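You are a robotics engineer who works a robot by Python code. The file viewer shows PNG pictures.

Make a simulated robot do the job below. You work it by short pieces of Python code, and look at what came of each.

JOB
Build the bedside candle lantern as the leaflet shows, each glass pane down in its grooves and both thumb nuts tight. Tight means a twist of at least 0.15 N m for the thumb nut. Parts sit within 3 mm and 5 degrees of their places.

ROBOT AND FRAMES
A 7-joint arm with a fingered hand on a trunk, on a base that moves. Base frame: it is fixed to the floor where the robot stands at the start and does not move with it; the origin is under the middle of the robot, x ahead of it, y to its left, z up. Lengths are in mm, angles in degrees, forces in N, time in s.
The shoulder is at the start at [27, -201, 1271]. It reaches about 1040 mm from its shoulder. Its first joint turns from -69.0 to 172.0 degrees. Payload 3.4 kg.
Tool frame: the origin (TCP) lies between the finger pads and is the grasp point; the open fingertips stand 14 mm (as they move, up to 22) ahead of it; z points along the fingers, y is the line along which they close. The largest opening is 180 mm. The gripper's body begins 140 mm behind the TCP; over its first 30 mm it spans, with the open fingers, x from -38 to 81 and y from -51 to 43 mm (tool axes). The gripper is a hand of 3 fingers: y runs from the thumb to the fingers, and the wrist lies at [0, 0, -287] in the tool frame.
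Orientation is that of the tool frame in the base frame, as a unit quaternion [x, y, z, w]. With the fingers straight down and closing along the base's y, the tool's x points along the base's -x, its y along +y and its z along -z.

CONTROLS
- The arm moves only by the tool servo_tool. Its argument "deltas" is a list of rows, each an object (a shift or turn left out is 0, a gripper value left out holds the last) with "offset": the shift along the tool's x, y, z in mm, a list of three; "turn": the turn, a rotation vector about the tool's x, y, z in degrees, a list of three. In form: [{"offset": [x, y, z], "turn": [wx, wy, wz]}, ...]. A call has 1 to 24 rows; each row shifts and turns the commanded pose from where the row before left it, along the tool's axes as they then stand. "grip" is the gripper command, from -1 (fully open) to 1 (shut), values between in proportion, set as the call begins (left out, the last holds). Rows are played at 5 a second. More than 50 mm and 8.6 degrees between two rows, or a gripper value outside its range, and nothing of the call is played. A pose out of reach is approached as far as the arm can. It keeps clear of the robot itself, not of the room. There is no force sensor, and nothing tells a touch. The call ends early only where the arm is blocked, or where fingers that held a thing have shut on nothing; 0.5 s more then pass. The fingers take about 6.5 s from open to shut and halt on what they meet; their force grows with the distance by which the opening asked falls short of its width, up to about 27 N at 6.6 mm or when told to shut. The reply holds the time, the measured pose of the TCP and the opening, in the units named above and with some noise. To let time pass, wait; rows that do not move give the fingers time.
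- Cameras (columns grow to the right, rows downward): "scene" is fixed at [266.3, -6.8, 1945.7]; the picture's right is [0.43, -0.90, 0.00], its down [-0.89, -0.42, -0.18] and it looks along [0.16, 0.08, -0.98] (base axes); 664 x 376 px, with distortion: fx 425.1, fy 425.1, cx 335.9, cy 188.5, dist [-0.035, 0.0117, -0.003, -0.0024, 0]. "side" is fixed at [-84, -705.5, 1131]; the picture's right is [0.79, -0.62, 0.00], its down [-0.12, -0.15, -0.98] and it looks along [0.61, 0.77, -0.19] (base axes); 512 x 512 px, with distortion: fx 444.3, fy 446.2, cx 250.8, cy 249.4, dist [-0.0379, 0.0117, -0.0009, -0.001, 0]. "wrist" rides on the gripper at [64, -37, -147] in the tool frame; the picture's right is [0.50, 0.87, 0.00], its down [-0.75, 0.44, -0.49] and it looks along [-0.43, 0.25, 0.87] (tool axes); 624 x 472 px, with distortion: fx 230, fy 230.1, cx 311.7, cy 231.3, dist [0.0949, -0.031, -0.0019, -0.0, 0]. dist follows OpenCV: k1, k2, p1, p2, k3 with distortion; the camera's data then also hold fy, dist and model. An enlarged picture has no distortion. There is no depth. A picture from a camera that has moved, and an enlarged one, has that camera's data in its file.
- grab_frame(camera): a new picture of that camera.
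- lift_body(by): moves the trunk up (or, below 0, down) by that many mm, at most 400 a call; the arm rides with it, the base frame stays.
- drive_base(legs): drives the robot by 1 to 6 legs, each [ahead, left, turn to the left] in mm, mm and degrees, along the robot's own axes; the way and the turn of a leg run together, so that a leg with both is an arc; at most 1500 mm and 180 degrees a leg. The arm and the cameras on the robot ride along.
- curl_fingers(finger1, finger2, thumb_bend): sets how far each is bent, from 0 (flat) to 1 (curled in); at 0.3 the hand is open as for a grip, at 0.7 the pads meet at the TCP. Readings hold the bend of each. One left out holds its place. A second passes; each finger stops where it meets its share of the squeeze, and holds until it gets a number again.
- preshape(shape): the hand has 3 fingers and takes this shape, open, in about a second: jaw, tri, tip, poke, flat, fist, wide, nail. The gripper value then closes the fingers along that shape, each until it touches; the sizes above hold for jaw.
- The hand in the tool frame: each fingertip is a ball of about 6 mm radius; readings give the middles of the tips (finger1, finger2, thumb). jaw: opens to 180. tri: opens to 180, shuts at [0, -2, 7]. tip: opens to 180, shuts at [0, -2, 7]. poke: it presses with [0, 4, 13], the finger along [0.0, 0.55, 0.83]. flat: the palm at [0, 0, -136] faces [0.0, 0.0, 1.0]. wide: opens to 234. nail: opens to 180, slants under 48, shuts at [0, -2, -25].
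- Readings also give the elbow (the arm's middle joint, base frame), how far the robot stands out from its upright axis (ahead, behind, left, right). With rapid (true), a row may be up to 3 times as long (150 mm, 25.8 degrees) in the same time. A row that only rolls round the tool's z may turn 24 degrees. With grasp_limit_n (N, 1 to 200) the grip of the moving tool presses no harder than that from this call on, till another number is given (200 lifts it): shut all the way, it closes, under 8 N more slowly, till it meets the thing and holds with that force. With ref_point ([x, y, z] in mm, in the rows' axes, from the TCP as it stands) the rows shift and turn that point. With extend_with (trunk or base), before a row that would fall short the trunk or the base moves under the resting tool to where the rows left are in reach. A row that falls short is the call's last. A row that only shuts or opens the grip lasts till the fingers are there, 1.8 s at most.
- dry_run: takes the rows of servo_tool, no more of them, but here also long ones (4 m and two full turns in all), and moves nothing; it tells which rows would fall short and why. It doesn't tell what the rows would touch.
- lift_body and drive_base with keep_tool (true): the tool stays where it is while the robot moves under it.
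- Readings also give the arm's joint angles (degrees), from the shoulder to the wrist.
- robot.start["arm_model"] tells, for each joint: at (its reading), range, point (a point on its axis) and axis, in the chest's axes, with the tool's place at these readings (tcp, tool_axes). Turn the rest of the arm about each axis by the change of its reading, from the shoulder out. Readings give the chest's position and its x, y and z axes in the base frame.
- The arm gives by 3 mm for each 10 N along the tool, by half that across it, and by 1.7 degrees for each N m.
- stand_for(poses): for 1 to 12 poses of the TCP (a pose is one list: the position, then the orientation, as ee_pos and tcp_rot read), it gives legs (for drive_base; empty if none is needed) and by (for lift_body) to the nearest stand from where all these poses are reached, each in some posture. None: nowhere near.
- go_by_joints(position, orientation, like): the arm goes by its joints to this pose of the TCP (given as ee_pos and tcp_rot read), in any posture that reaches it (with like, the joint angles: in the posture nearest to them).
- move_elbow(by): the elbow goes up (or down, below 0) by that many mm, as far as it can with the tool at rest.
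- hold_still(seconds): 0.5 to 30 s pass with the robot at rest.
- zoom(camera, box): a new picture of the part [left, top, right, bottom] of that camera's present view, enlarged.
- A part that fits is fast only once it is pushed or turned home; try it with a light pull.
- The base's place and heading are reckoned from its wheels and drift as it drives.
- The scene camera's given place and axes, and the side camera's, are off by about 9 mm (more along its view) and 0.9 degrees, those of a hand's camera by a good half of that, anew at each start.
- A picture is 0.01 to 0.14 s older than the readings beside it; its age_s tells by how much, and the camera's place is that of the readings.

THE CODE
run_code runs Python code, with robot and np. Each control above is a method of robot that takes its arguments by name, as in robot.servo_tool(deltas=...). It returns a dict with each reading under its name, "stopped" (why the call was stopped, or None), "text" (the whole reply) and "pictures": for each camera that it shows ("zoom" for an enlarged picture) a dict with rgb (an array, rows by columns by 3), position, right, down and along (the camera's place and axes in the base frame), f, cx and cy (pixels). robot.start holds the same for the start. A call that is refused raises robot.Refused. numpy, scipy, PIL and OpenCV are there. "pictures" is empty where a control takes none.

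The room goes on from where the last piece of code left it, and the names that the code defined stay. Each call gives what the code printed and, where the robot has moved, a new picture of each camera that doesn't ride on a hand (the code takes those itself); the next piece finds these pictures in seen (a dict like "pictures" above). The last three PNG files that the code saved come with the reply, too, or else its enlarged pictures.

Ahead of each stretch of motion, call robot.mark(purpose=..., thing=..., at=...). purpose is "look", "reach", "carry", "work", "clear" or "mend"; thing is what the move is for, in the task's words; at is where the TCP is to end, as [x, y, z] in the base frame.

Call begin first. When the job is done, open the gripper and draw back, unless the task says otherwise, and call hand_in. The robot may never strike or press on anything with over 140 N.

Request:
begin()

```text
The code runs in /workdir/runs/start0.
time: 0.0
ee_pos: [335.7, -398.3, 1102.6]
tcp_rot: [0.0, 1.0, 0.001, 0.001]
grip_width: 179.9
shape: jaw
bend: [0.3, 0.3, 0.3]
fingertips: [[82.8, 47.3, 7.1], [-83.0, 48.1, 7.3], [0.3, -96.1, 7.5]]
joint angles: [18.6, 106.6, -8.9, 118.3, -72.1, 90.3, 114.5]
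elbow: [25.5, -570.3, 1380.0]
trunk travel left (down, up): [-378.0, 165.0]
robot x, y, heading: [0.9, 4.6, 0.1]
stands out: [428.0, 256.0, 235.0, 658.0]
chest position: [9.1, -7.8, 1272.0]
chest axes: [[0.9997, 0.0001, -0.0241], [0.0, 1.0, 0.0059], [0.0241, -0.0059, 0.9997]]
at 0 s; pictures: scene, side
```

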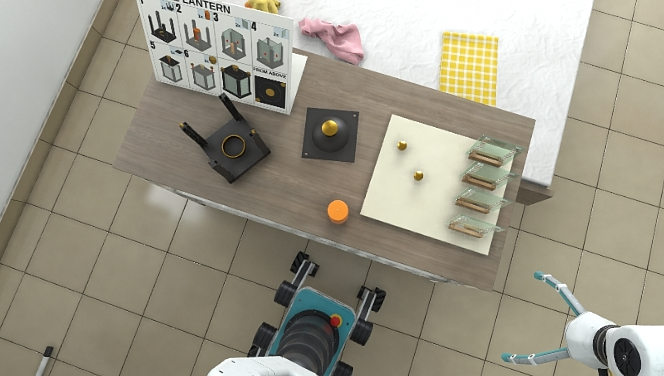

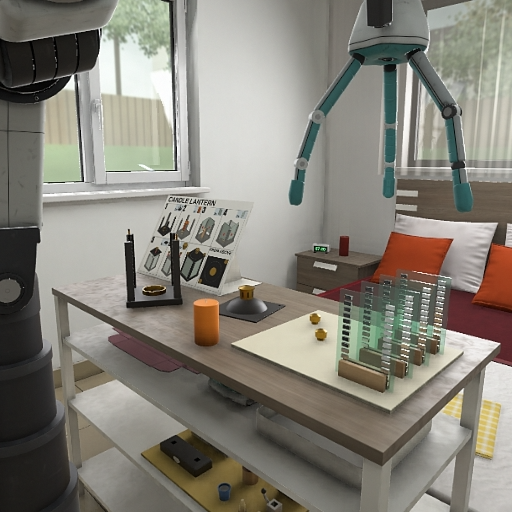

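```python
from PIL import Image
import cv2
print(robot.start.keys())
print(robot.start['arm_model'])
def Z(cam, box, name=None):
    r = robot.zoom(camera=cam, box=box)
    p = r['pictures']['zoom']
    if name: Image.fromarray(p['rgb']).save(name)
    return p
p1 = Z('scene',[130,0,310,120],'a.png')
p2 = Z('side',[130,185,260,305],'b.png')
print({k:(v if k!='rgb' else v.shape) for k,v in p1.items()})
print({k:(v if k!='rgb' else v.shape) for k,v in p2.items()})
```

```text
dict_keys(['stopped', 'text', 'time', 'ee_pos', 'tcp_rot', 'grip_width', 'shape', 'bend', 'fingertips', 'joint angles', 'elbow', 'trunk travel left (down, up)', 'robot x, y, heading', 'stands out', 'chest position', 'chest axes', 'pictures', 'arm_model'])
{'at': [18.58, 106.6, -8.92, 118.28, -72.08, 90.32, 114.49], 'range': [[-66.0, 170.0], [-23.0, 147.0], [-147.0, 147.0], [2.0, 144.0], [-164.0, 164.0], [-115.0, 115.0], [-172.0, 172.0]], 'point': [[18.3, -118.6, 1.3], [18.3, -193.5, 1.7], [7.7, -303.9, 33.6], [14.6, -563.0, 113.7], [130.4, -543.6, 126.8], [322.5, -382.9, 131.2], [323.9, -383.5, 76.2]], 'axis': [[-0.0001, -1.0, 0.0059], [-0.9474, -0.0017, -0.3199], [-0.0916, -0.9567, 0.2763], [-0.1559, 0.2879, 0.9449], [0.9095, 0.4151, 0.0236], [-0.4147, 0.9098, -0.0199], [0.0246, -0.0106, -0.9996]], 'slides': [False, False, False, False, False, False, False], 'tcp': [329.6, -386.0, -155.9], 'tool_axes': [[-0.9997, -0.0005, -0.0246], [-0.0002, 0.9999, -0.0106], [0.0246, -0.0106, -0.9996]]}
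{'position': array([ 266.3,   -6.8, 1945.7]), 'right': array([ 0.4261, -0.9047,  0.    ]), 'down': array([-0.89  , -0.4192, -0.1793]), 'along': array([ 0.1622,  0.0764, -0.9838]), 'f': 1323.1, 'cx': 694.4, 'cy': 589.7, 'age_s': 0.115, 'rgb': (377, 664, 3)}
{'position': array([ -84. , -705.5, 1131. ]), 'right': array([ 0.7862, -0.6179,  0.    ]), 'down': array([-0.1183, -0.1505, -0.9815]), 'along': array([ 0.6065,  0.7717, -0.1914]), 'f': 1746.1, 'cx': 475.8, 'cy': 272.9, 'age_s': 0.121, 'rgb': (512, 512, 3)}
at 0 s; pictures: a.png, b.png
```

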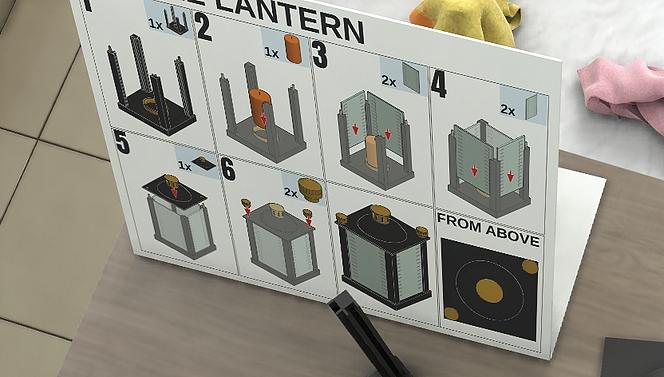

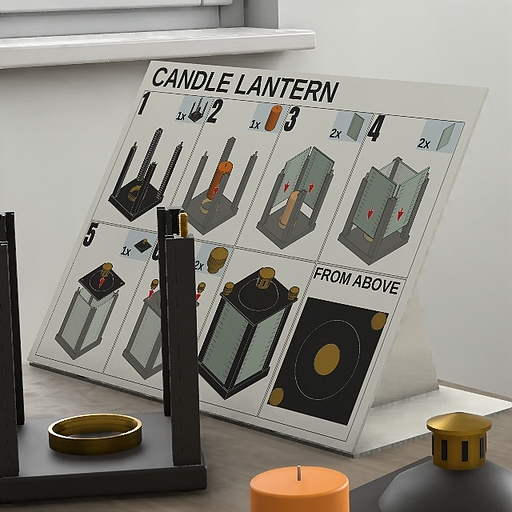

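```python
def up(p,s=2): 
    return Image.fromarray(p['rgb']).resize((int(p['rgb'].shape[1]*s),int(p['rgb'].shape[0]*s)),Image.LANCZOS)
up(Z('scene',[135,0,225,50])).save('a.png')
up(Z('scene',[205,10,305,66])).save('b.png')
up(Z('scene',[150,40,260,102])).save('c.png')
```

```text
at 0 s; pictures: a.png, b.png, c.png
```

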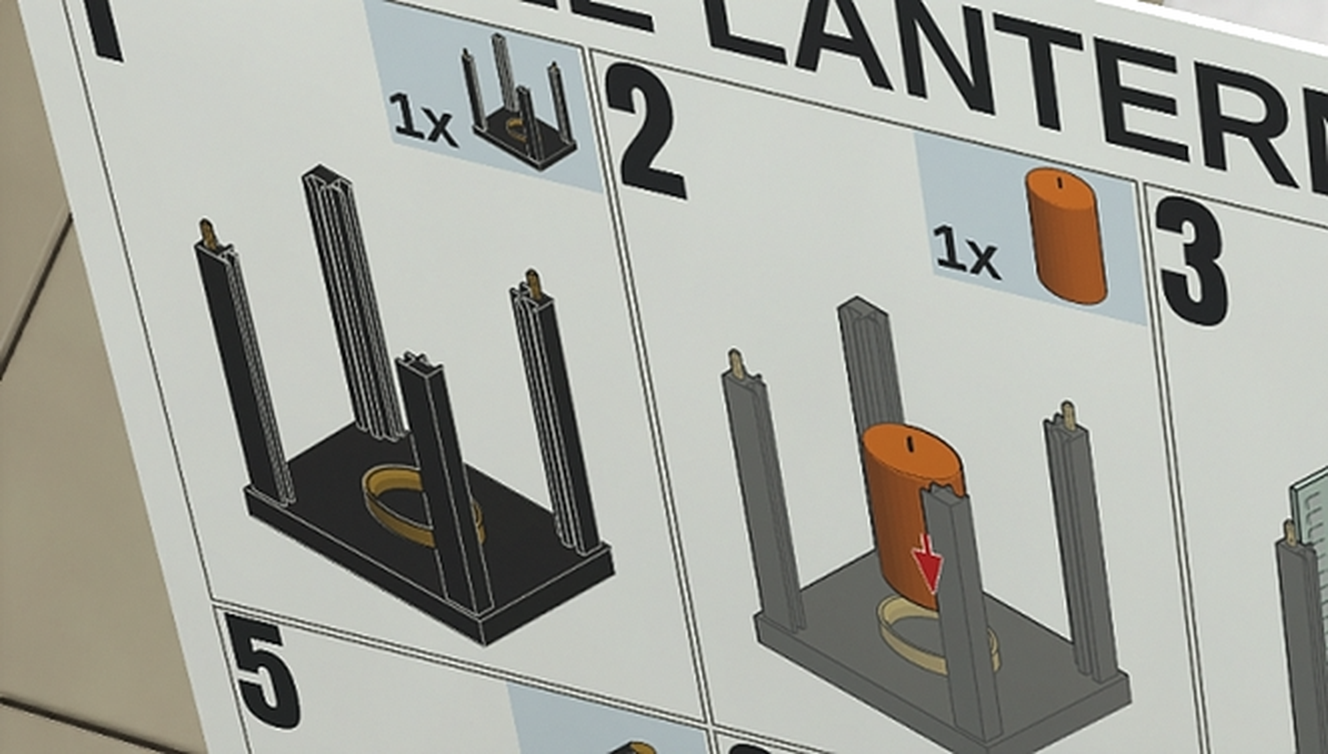

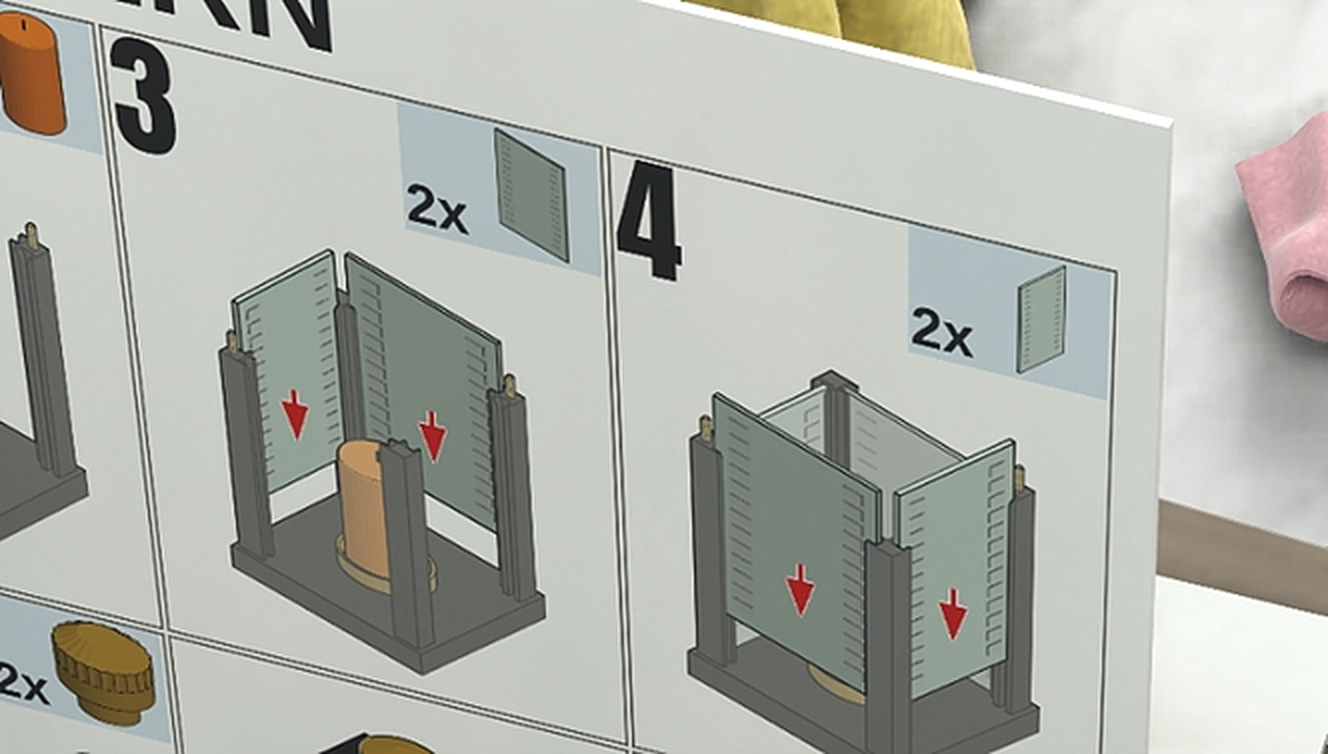

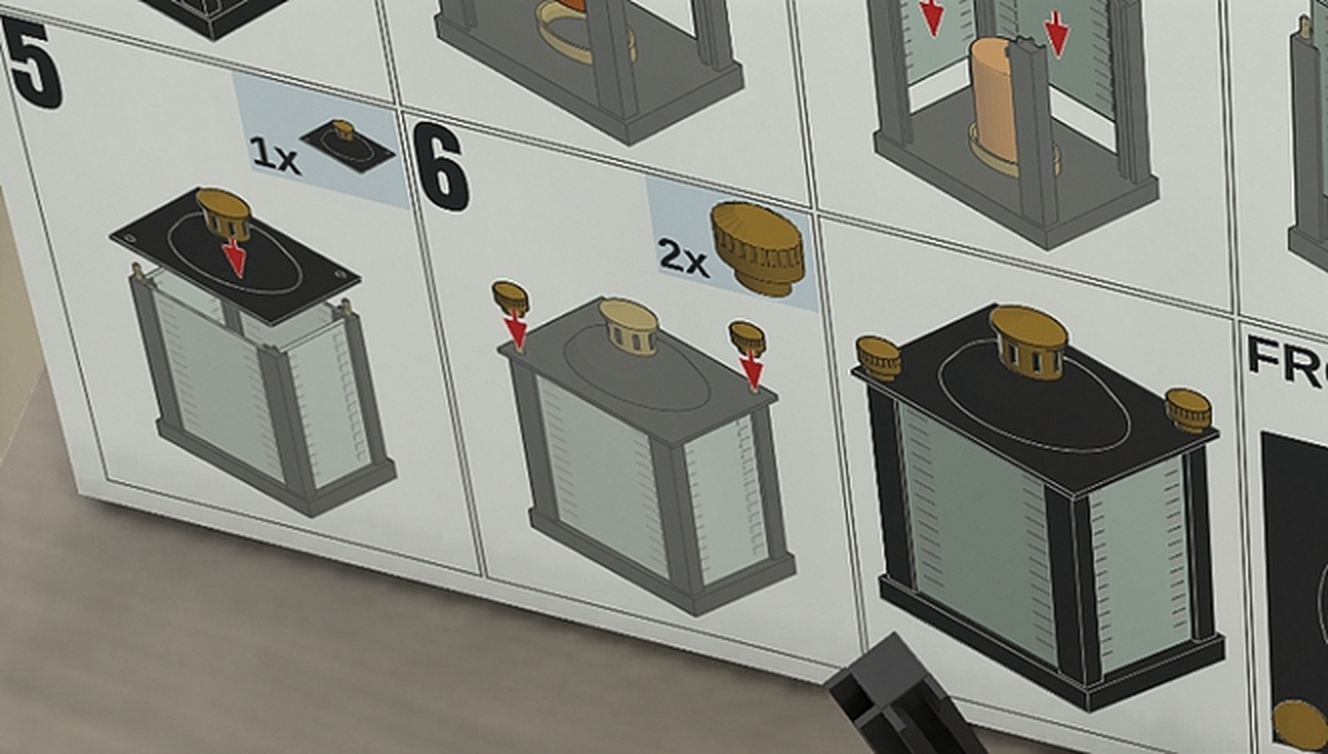

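```python
sF=Z('scene',[160,85,290,190]);up(sF).save('a.png')
sR=Z('scene',[290,100,440,230]);up(sR).save('b.png')
sP=Z('scene',[420,125,540,250]);up(sP).save('c.png')
```

```text
at 0 s; pictures: a.png, b.png, c.png
```

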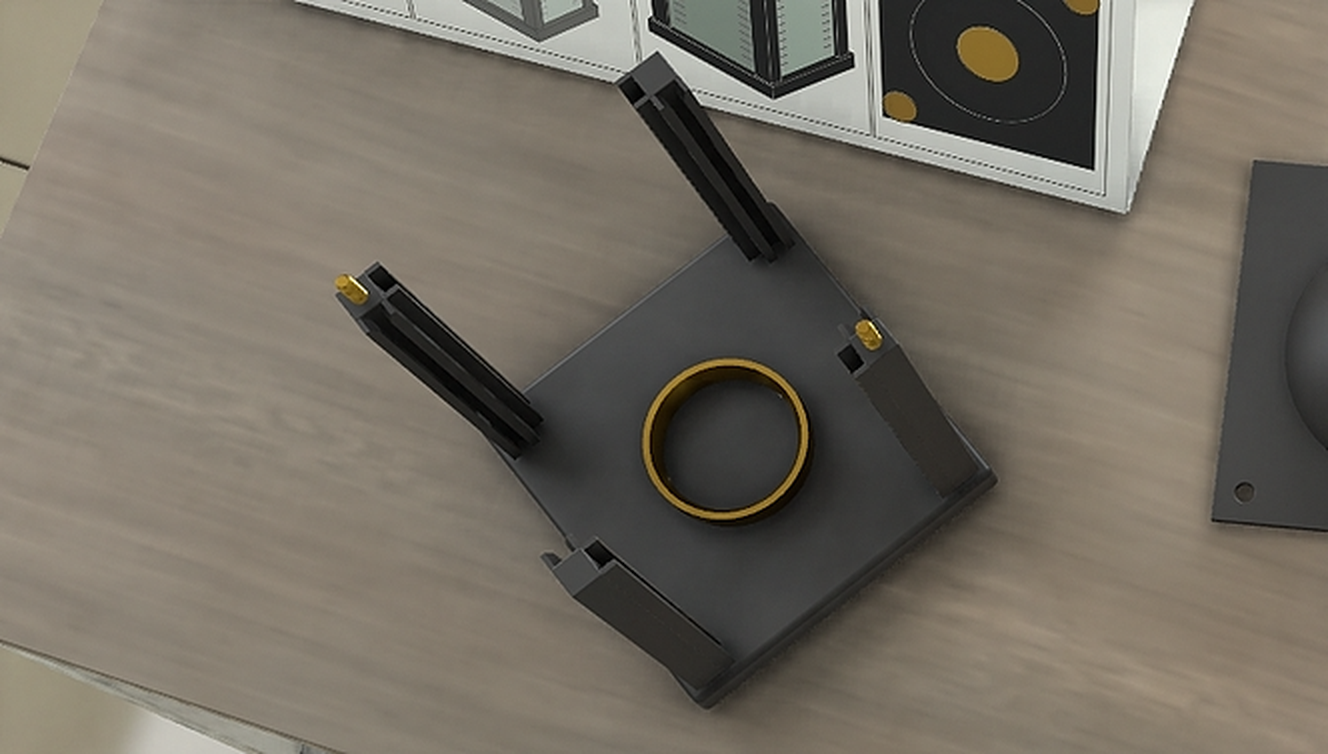

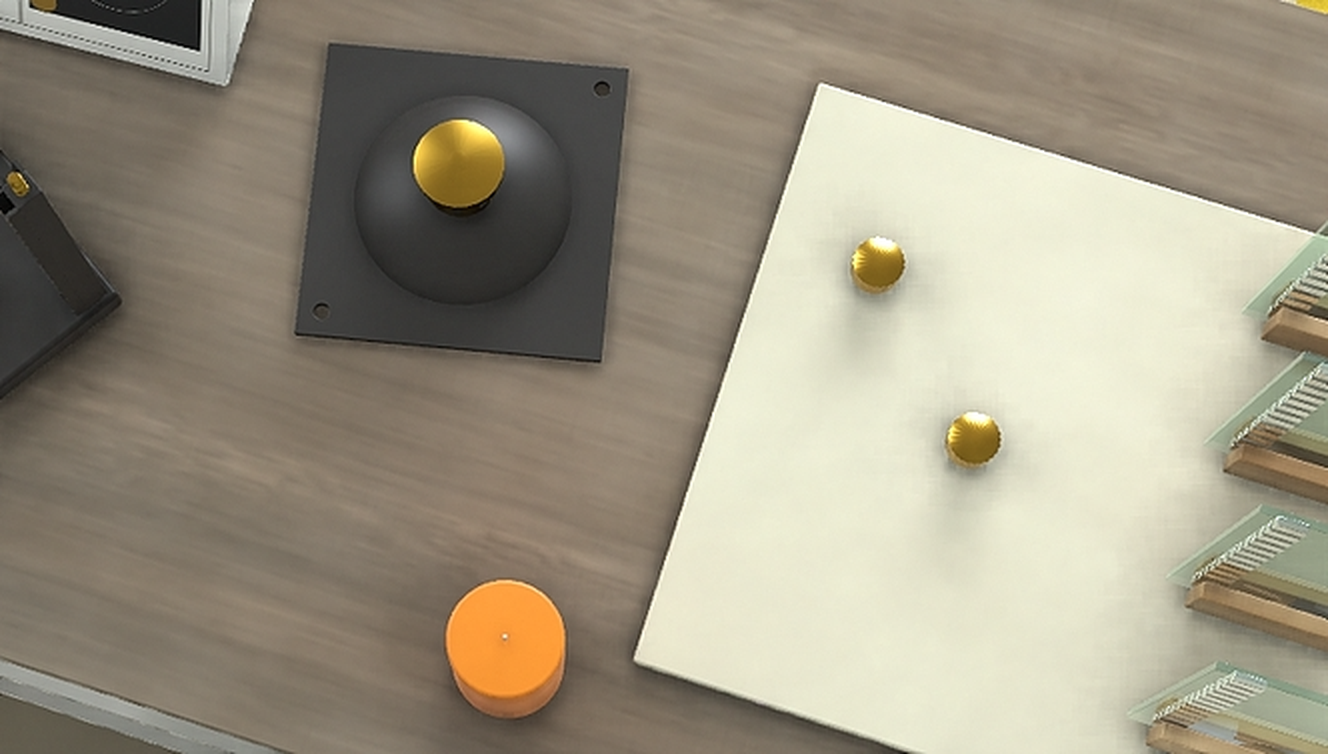

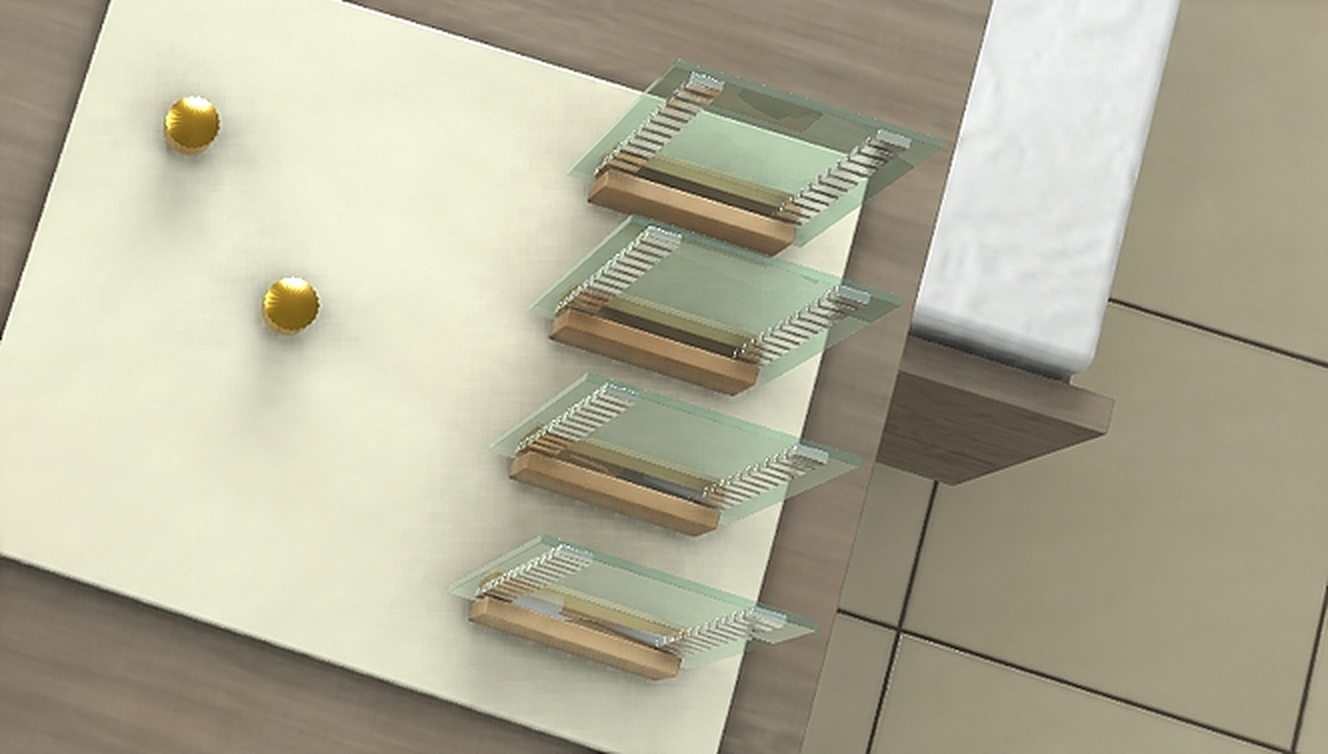

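```python
dF=Z('side',[110,222,200,312]);up(dF).save('a.png')
dR=Z('side',[185,262,290,352]);up(dR).save('b.png')
dP=Z('side',[325,265,460,400]);up(dP).save('c.png')
```

```text
at 0 s; pictures: a.png, b.png, c.png
```

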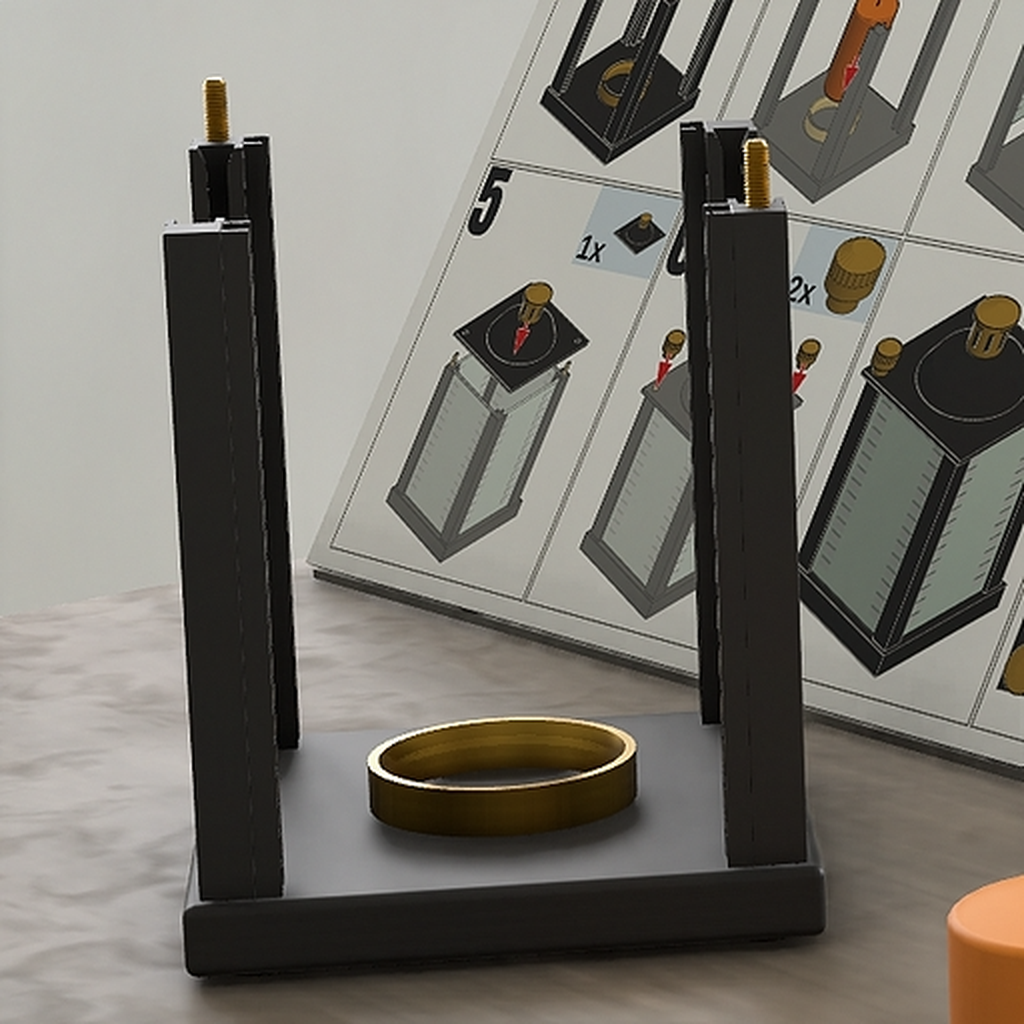

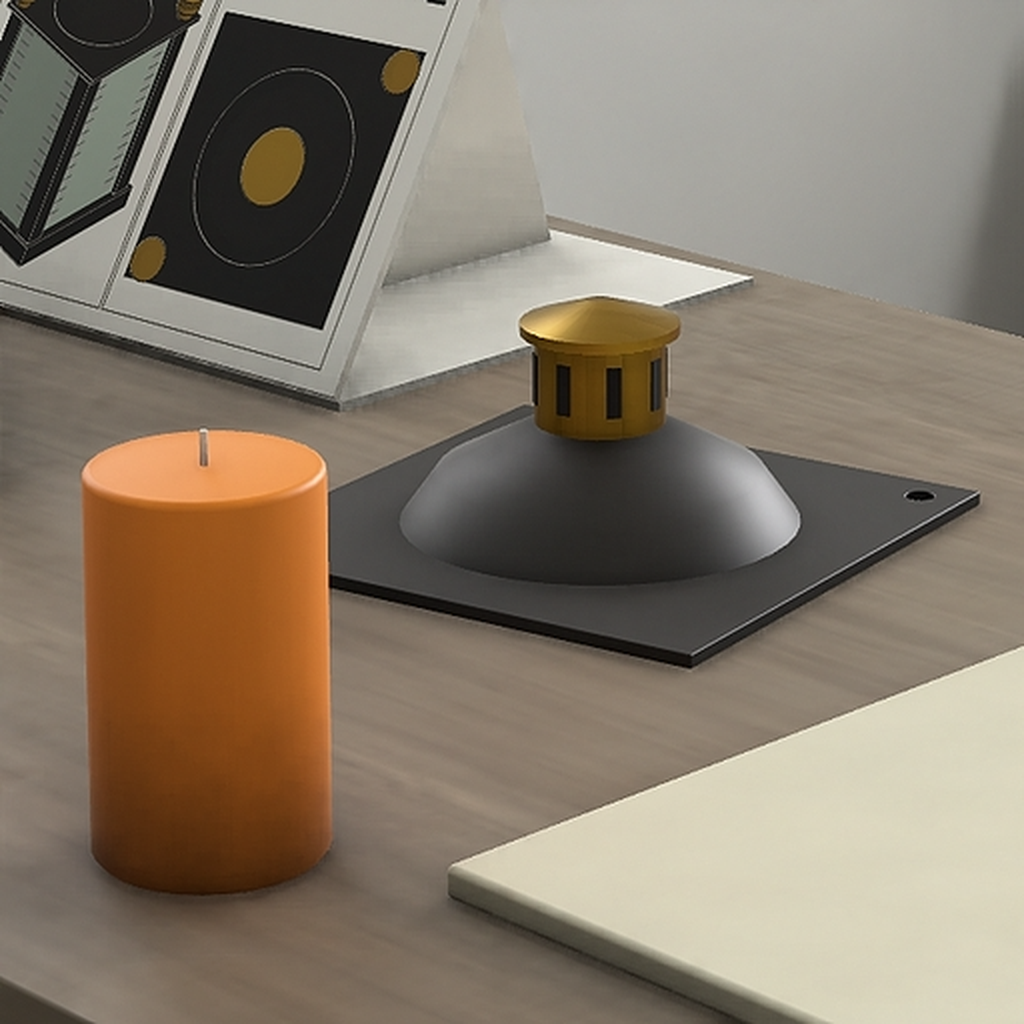

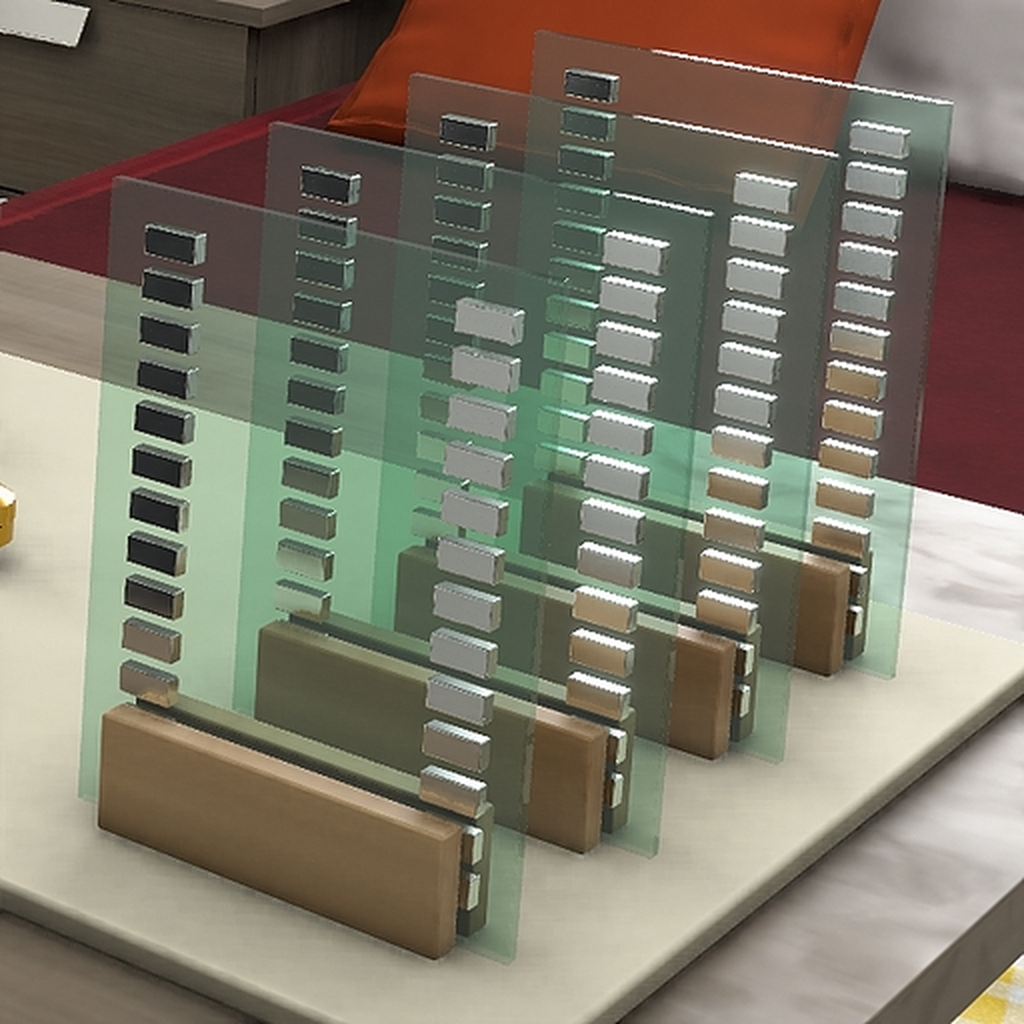

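```python
def Zc(cam,c,mag=6):
    W,H={'scene':(664,376),'side':(512,512),'wrist':(624,472)}[cam]
    w=W/mag;h=H/mag
    l=min(max(c[0]-w/2,0),W-w); t=min(max(c[1]-h/2,0),H-h)
    return Z(cam,[l,t,l+w,t+h])
def crop(p,box,s=4):
    im=Image.fromarray(p['rgb']).crop(box)
    return im.resize((im.width*s,im.height*s),Image.BICUBIC)
def gam(im,g=0.55):
    a=np.asarray(im).astype(float)/255
    return Image.fromarray((a**g*255).astype(np.uint8))
s1=Zc('scene',(220,122)); s2=Zc('scene',(230,157))
print({k:(v if k!='rgb' else v.shape) for k,v in s1.items()})
gam(up(s1)).save('a.png'); gam(up(s2)).save('b.png')
d3=Zc('side',(318,327)); up(d3).save('c.png')
```

```text
{'position': array([ 266.3,   -6.8, 1945.7]), 'right': array([ 0.4261, -0.9047,  0.    ]), 'down': array([-0.89  , -0.4192, -0.1793]), 'along': array([ 0.1622,  0.0764, -0.9838]), 'f': 2542.0, 'cx': 1026.0, 'cy': 585.9, 'age_s': 0.115, 'rgb': (377, 664, 3)}
at 0 s; pictures: a.png, b.png, c.png
```

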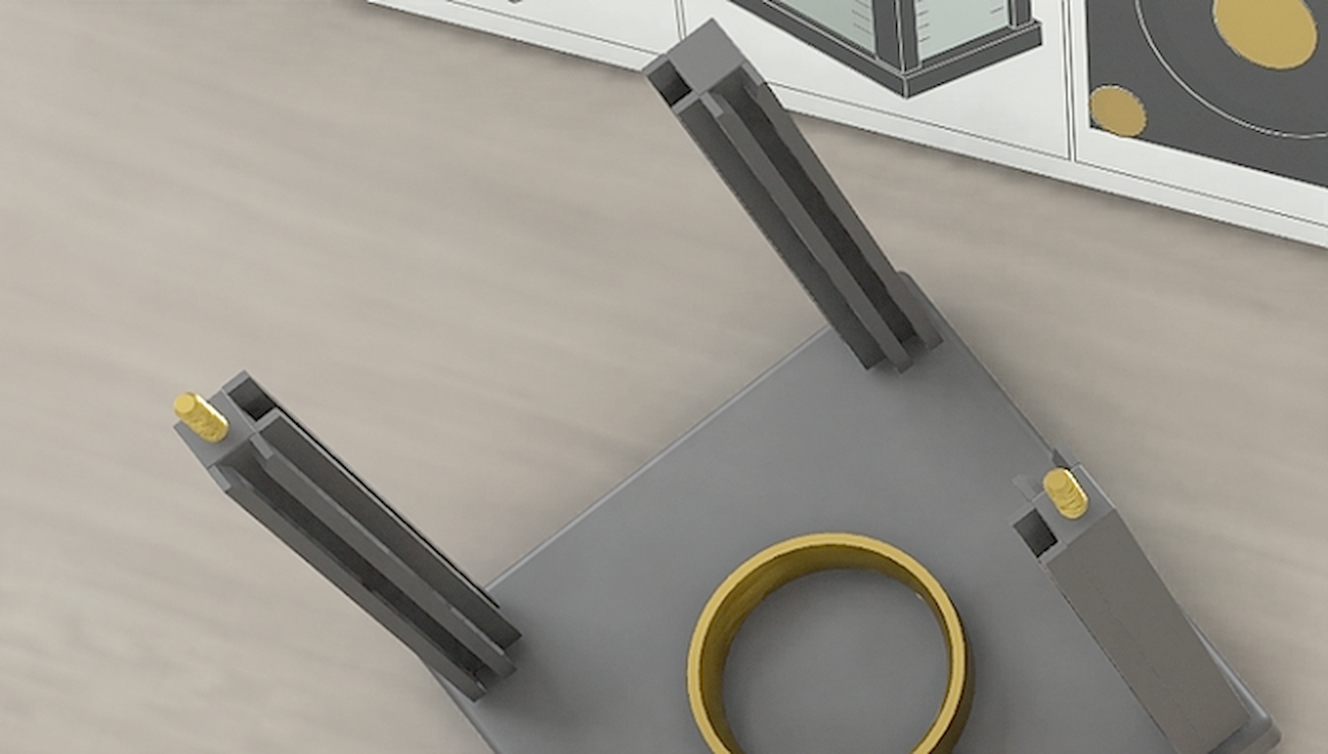

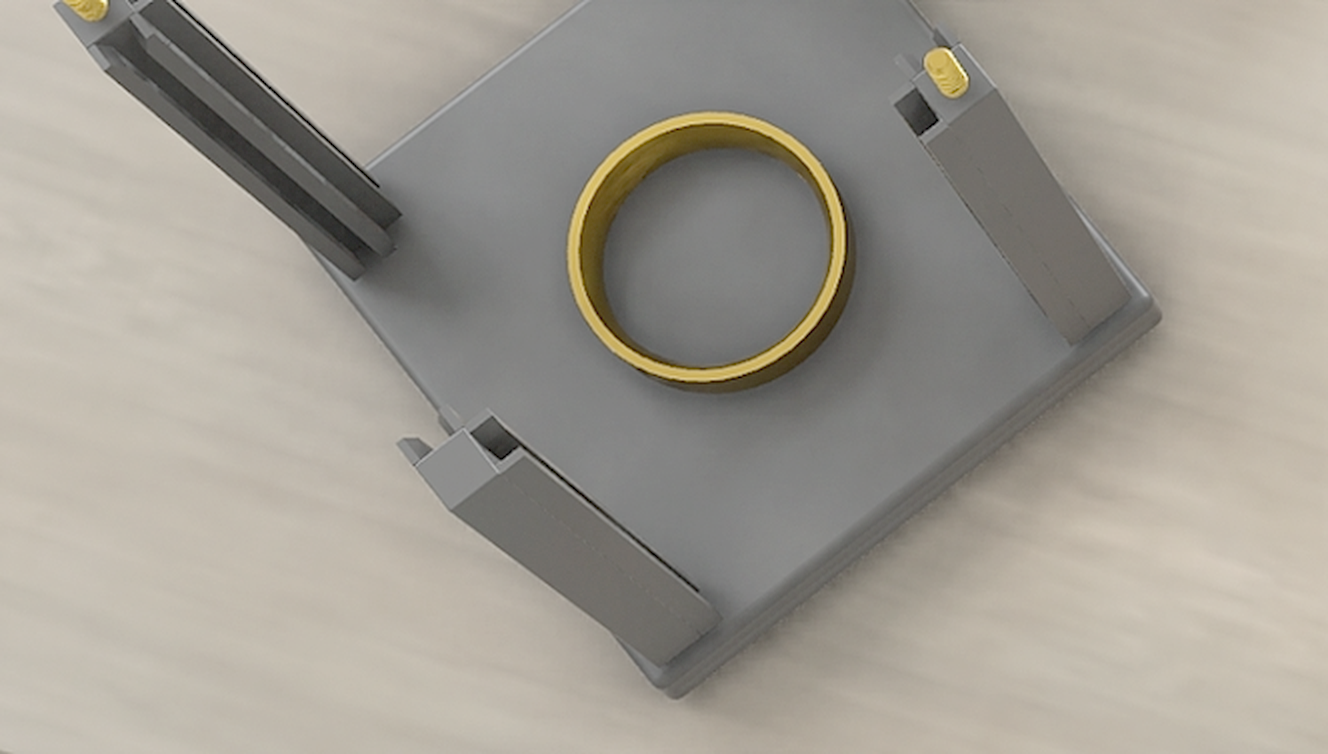

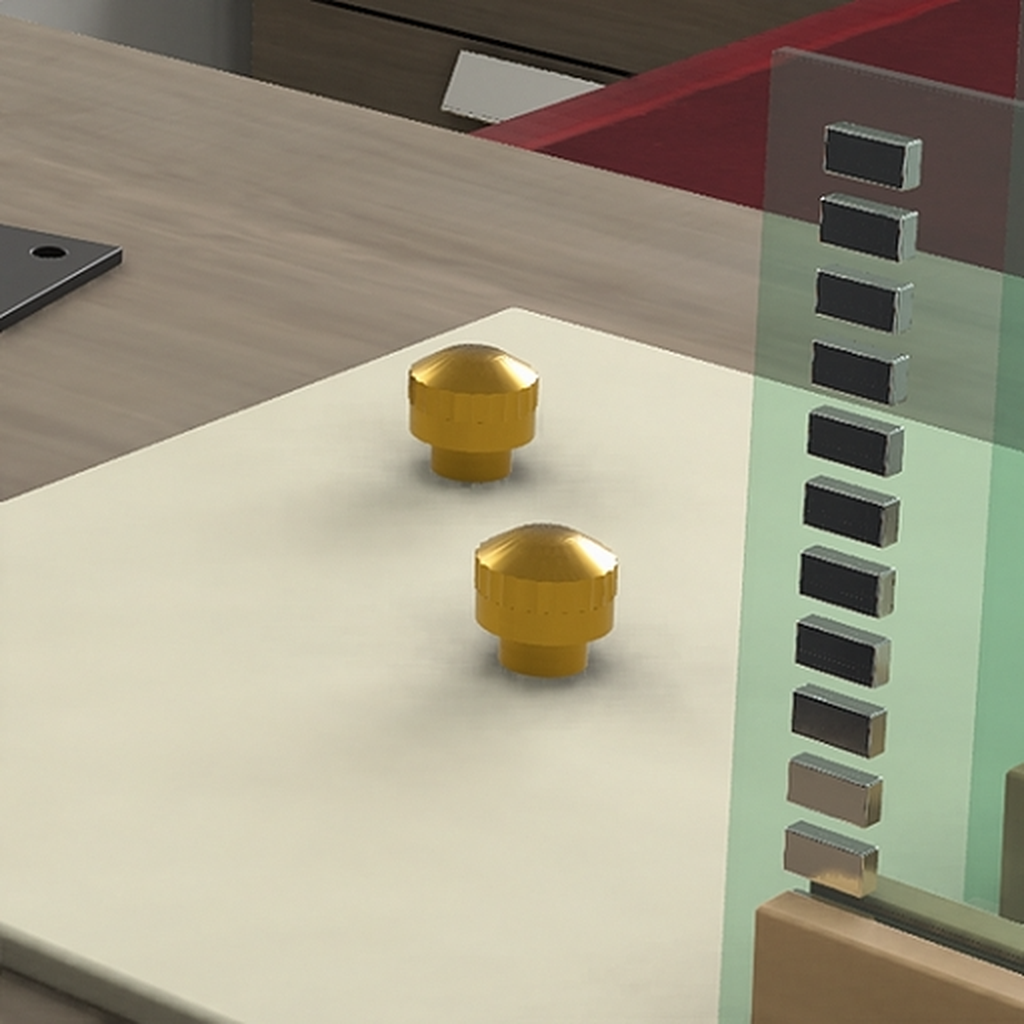

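```python
from scipy.spatial.transform import Rotation as Rot
from scipy.optimize import least_squares
np.set_printoptions(precision=2,suppress=True,linewidth=150)
def camR(p): 
    M=np.array([p['right'],p['down'],p['along']],float)
    U,S,Vt=np.linalg.svd(M); return U@Vt
def ray0(p,uv,s=2):
    u=(uv[0]+.5)/s-.5; v=(uv[1]+.5)/s-.5
    d=camR(p).T@np.array([(u-p['cx'])/p['f'],(v-p['cy'])/p['f'],1]); return np.array(p['position'],float),d/np.linalg.norm(d)
def tri(rays):
    A=np.zeros((3,3));b=np.zeros(3)
    for o,d in rays:
        M=np.eye(3)-np.outer(d,d);A+=M;b+=M@o
    X=np.linalg.solve(A,b)
    return X,[float(np.linalg.norm(np.cross(X-o,d))) for o,d in rays]
C={'studA':((sF,(343,282)),(dF,(215,79))),'studB':((sF,(864,328)),(dF,(757,140))),'postC':((sF,(574,597)),(dF,(163,235))),
'ring':((sF,(726,440)),(dF,(502,752))),'wick':((sR,(505,636)),(dR,(204,429))),'roof1':((sR,(601,360)),(dR,(692,657))),'roof2':((sR,(628,69)),(dR,(980,490))),
'hole':((sR,(602,89)),(dR,(920,496))),'mat1':((sR,(635,660)),(dR,(450,868))),'mat2':((sR,(820,84)),(d3,(514,307))),'nut1':((sR,(878,262)),(d3,(474,348))),'nut2':((sR,(974,437)),(d3,(547,527))),
'p1l':((sP,(541,536)),(dP,(116,178))),'p1r':((sP,(816,629)),(dP,(568,282))),'p4l':((sP,(680,61)),(dP,(537,32))),'p4r':((sP,(945,142)),(dP,(953,102)))}
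for k,v in C.items():
    X,e=tri([ray0(*a) for a in v]);print(k,X,np.round(e,1))
h1=Zc('scene',(555,290));h2=Zc('scene',(540,345));h3=Z('side',[280,30,480,230])
up(h1).save('a.png');up(h2).save('b.png');up(h3).save('c.png')
```

```text
studA [412.52 485.39 947.93] [0.1 0.1]
studB [473.22 316.61 947.77] [1.1 1.1]
postC [349.49 367.23 931.96] [0.4 0.4]
ring [441.64 396.48 788.71] [1.7 1.7]
wick [394.99  51.34 853.4 ] [2.9 2.9]
roof1 [549.6   73.02 760.79] [4.9 4.9]
roof2 [692.64 124.52 761.46] [5.3 5.3]
hole [677.51 132.06 760.85] [5.4 5.4]
mat1 [420.44  -4.98 765.7 ] [4.4 4.4]
mat2 [724.63  34.11 764.91] [6.4 6.4]
nut1 [644.01 -29.46 790.3 ] [5.8 5.8]
nut2 [ 583.3  -105.72  791.22] [6.1 6.1]
p1l [ 501.15 -223.39  920.08] [7. 7.]
p1r [ 512.87 -336.16  921.66] [8. 8.]
p4l [ 710.43 -197.8   920.4 ] [9.5 9.5]
p4r [ 724.49 -309.61  921.67] [9.9 9.9]
at 0 s; pictures: a.png, b.png, c.png
```

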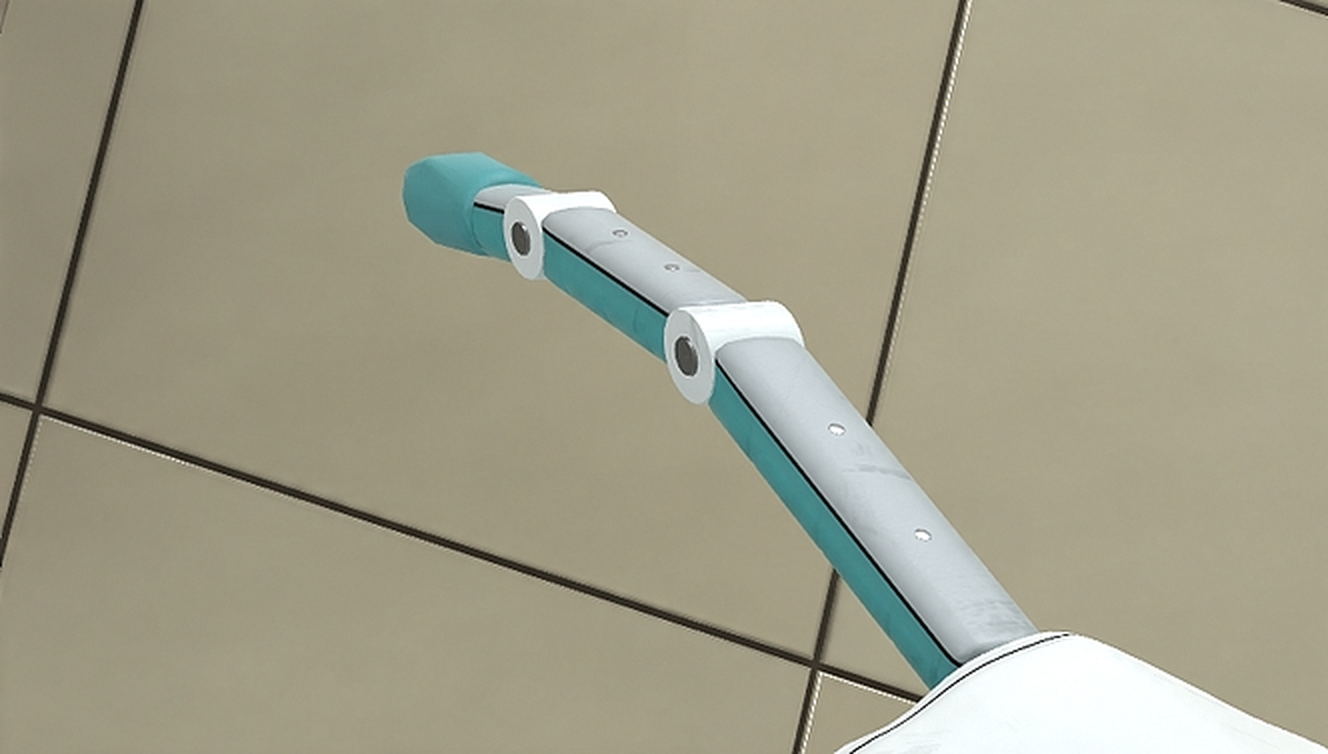

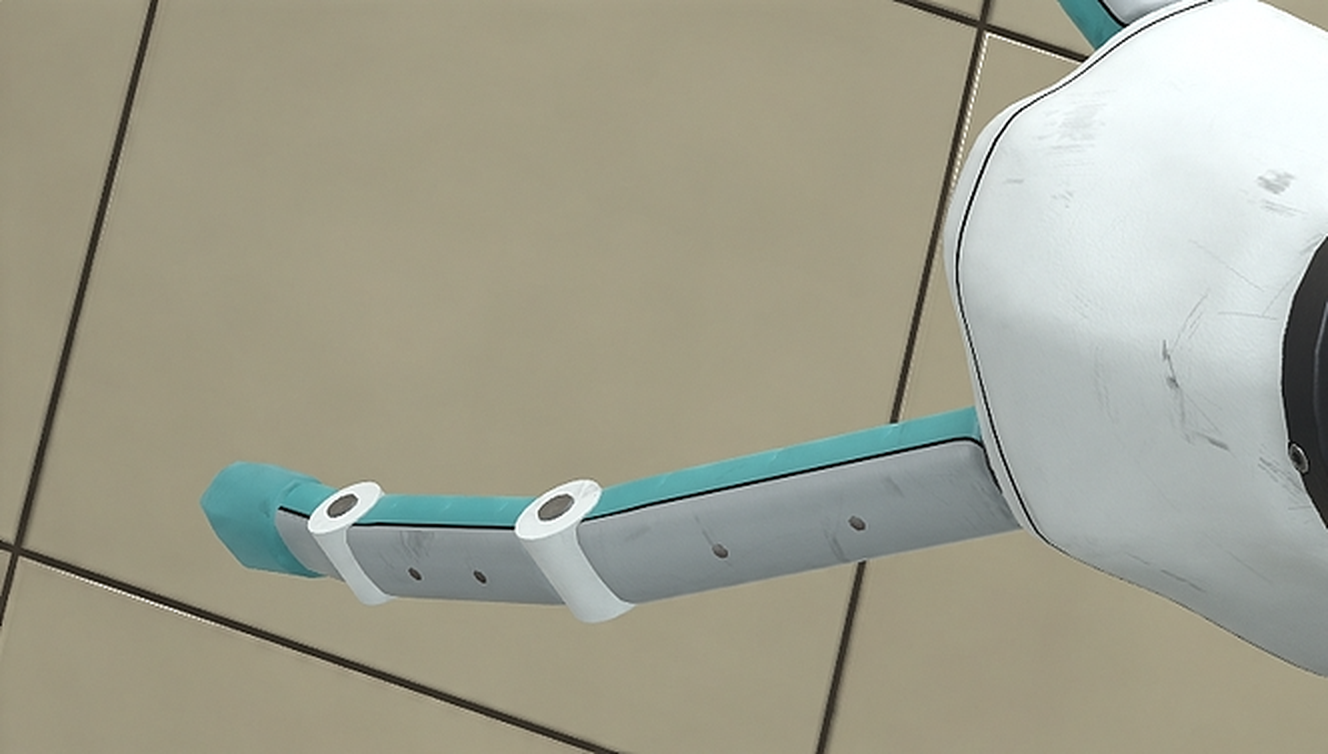

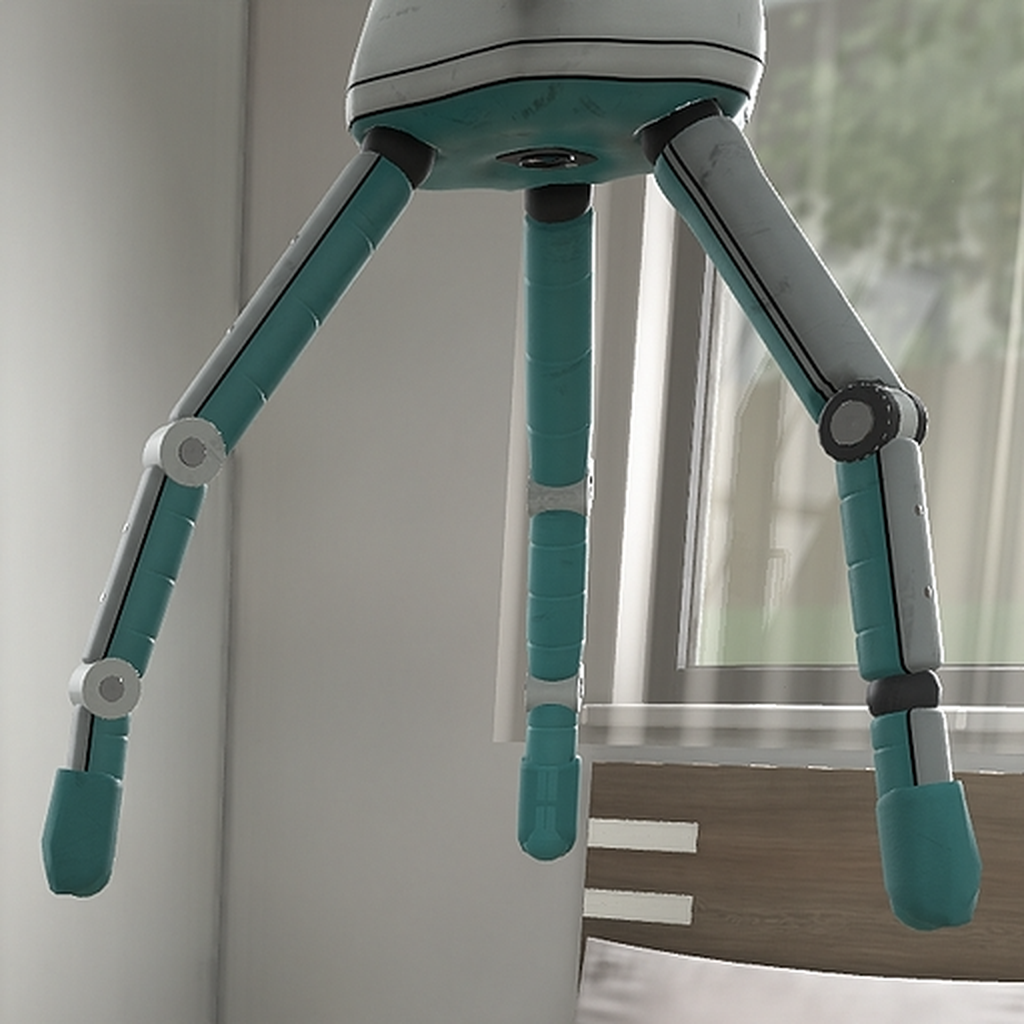

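```python
r=robot.grab_frame(camera='wrist'); w0=r['pictures']['wrist']; r0=r
print({k:(v if k!='rgb' else v.shape) for k,v in w0.items()}); print(r['text'])
up(w0).save('a.png')
```

```text
{'position': array([ 269.8, -436.3, 1250.4]), 'right': array([-0.5 ,  0.87,  0.  ]), 'down': array([0.75, 0.44, 0.49]), 'along': array([ 0.42,  0.25, -0.87]), 'f': 230.0, 'cx': 311.7, 'cy': 231.3, 'fy': 230.1, 'dist': array([ 0.09, -0.03, -0.  , -0.  ,  0.  ]), 'model': 'radial', 'age_s': 0.12, 'rgb': (472, 624, 3)}
taken
at 0 s; pictures: a.png
```

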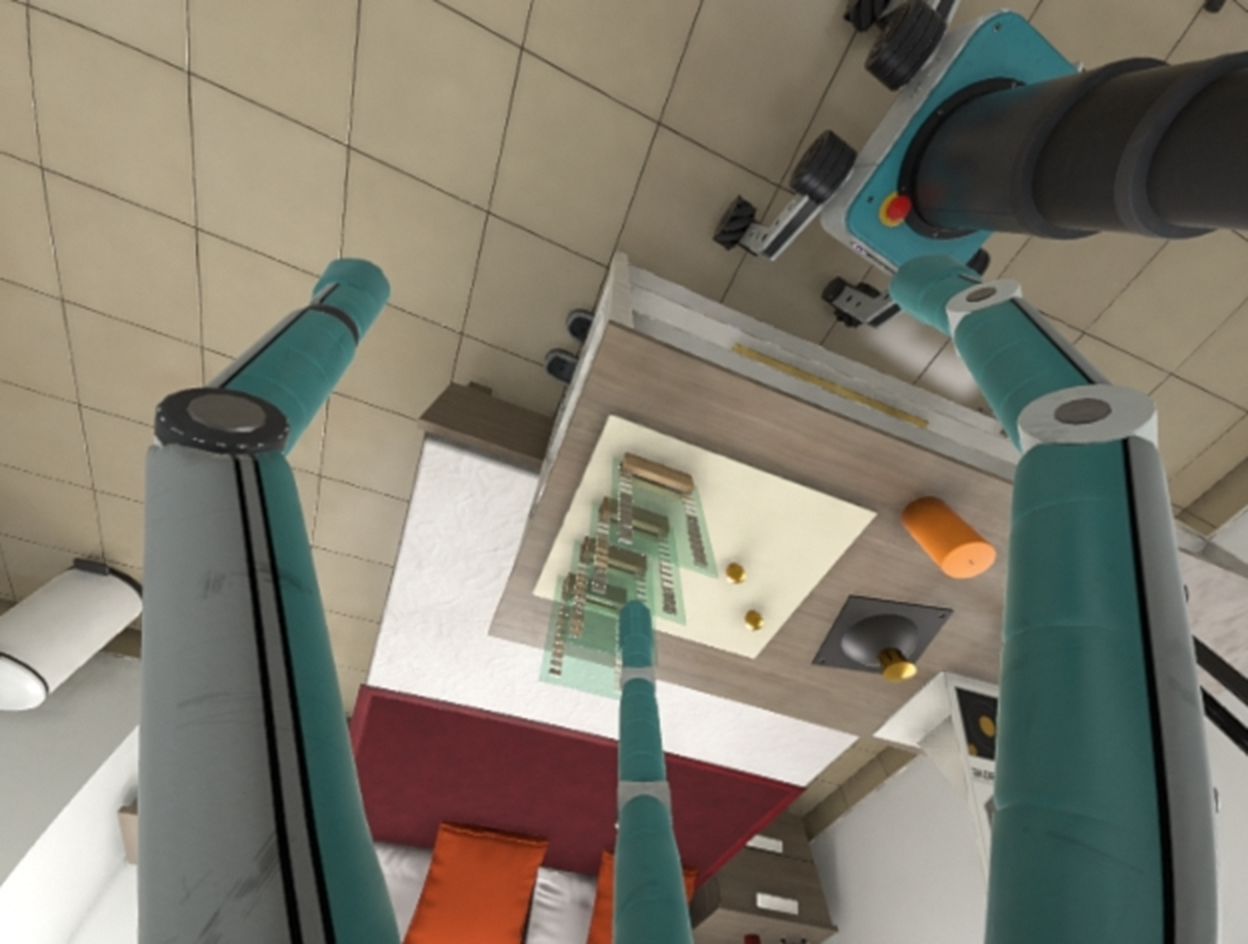

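```python
def Rdown(yaw):
    # tool y axis points along base direction yaw (deg); z down
    a=np.radians(yaw); y=np.array([np.cos(a),np.sin(a),0]); z=np.array([0,0,-1.]); return np.column_stack([np.cross(y,z),y,z])
def Q(R): return Rot.from_matrix(R).as_quat().tolist()
poses=[[395,51,830]+Q(Rdown(90)),[441,396,850]+Q(Rdown(110)),[441,396,1050]+Q(Rdown(110)),[717,-254,905]+Q(Rdown(7)),[507,-280,905]+Q(Rdown(7)),[412,485,955]+Q(Rdown(90)),[468,453,1100]+Q(Rdown(65)),[717,-254,1000]+Q(Rdown(7))]
print(robot.stand_for(poses=poses))
AM=robot.start['arm_model']
def FKc(q):
    R=np.eye(3);t=np.zeros(3);pts=[]
    for i in range(7):
        p=np.array(AM['point'][i]);a=np.array(AM['axis'][i]);a/=np.linalg.norm(a)
        pts.append(R@p+t)
        Ri=Rot.from_rotvec(a*np.radians(q[i]-AM['at'][i])).as_matrix()
        t=R@(p-Ri@p)+t;R=R@Ri
    return R@np.array(AM['tcp'])+t,R@np.array(AM['tool_axes']).T,pts
print(FKc(AM['at']))
P=np.array(AM['point']);print(np.linalg.norm(P[3]-P[1]),np.linalg.norm(P[5]-P[3]),np.linalg.norm(P[5]-P[1]))
def onz(p,uv,z,s=2):
    o,d=ray0(p,uv,s);return o+d*(z-o[2])/d[2]
sAll=Z('scene',[100,90,560,376]); up(sAll).save('a.png')
dAll=Z('side',[0,200,312,512]); up(dAll).save('b.png')
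```

```text
{'stopped': None, 'text': 'legs: [[0.0, 0.0, 60.0]]\nby: 0.0', 'legs': [[0.0, 0.0, 60.0]], 'by': 0.0, 'pictures': {}}
(array([ 329.6, -386. , -155.9]), array([[-1.  , -0.  ,  0.02],
       [-0.  ,  1.  , -0.01],
       [-0.02, -0.01, -1.  ]]), [array([  18.3, -118.6,    1.3]), array([  18.3, -193.5,    1.7]), array([   7.7, -303.9,   33.6]), array([  14.6, -563. ,  113.7]), array([ 130.4, -543.6,  126.8]), array([ 322.5, -382.9,  131.2]), array([ 323.9, -383.5,   76.2])])
386.1190748978869 357.13396646076666 381.02526162972447
at 0 s; pictures: scene, side, a.png, b.png
```

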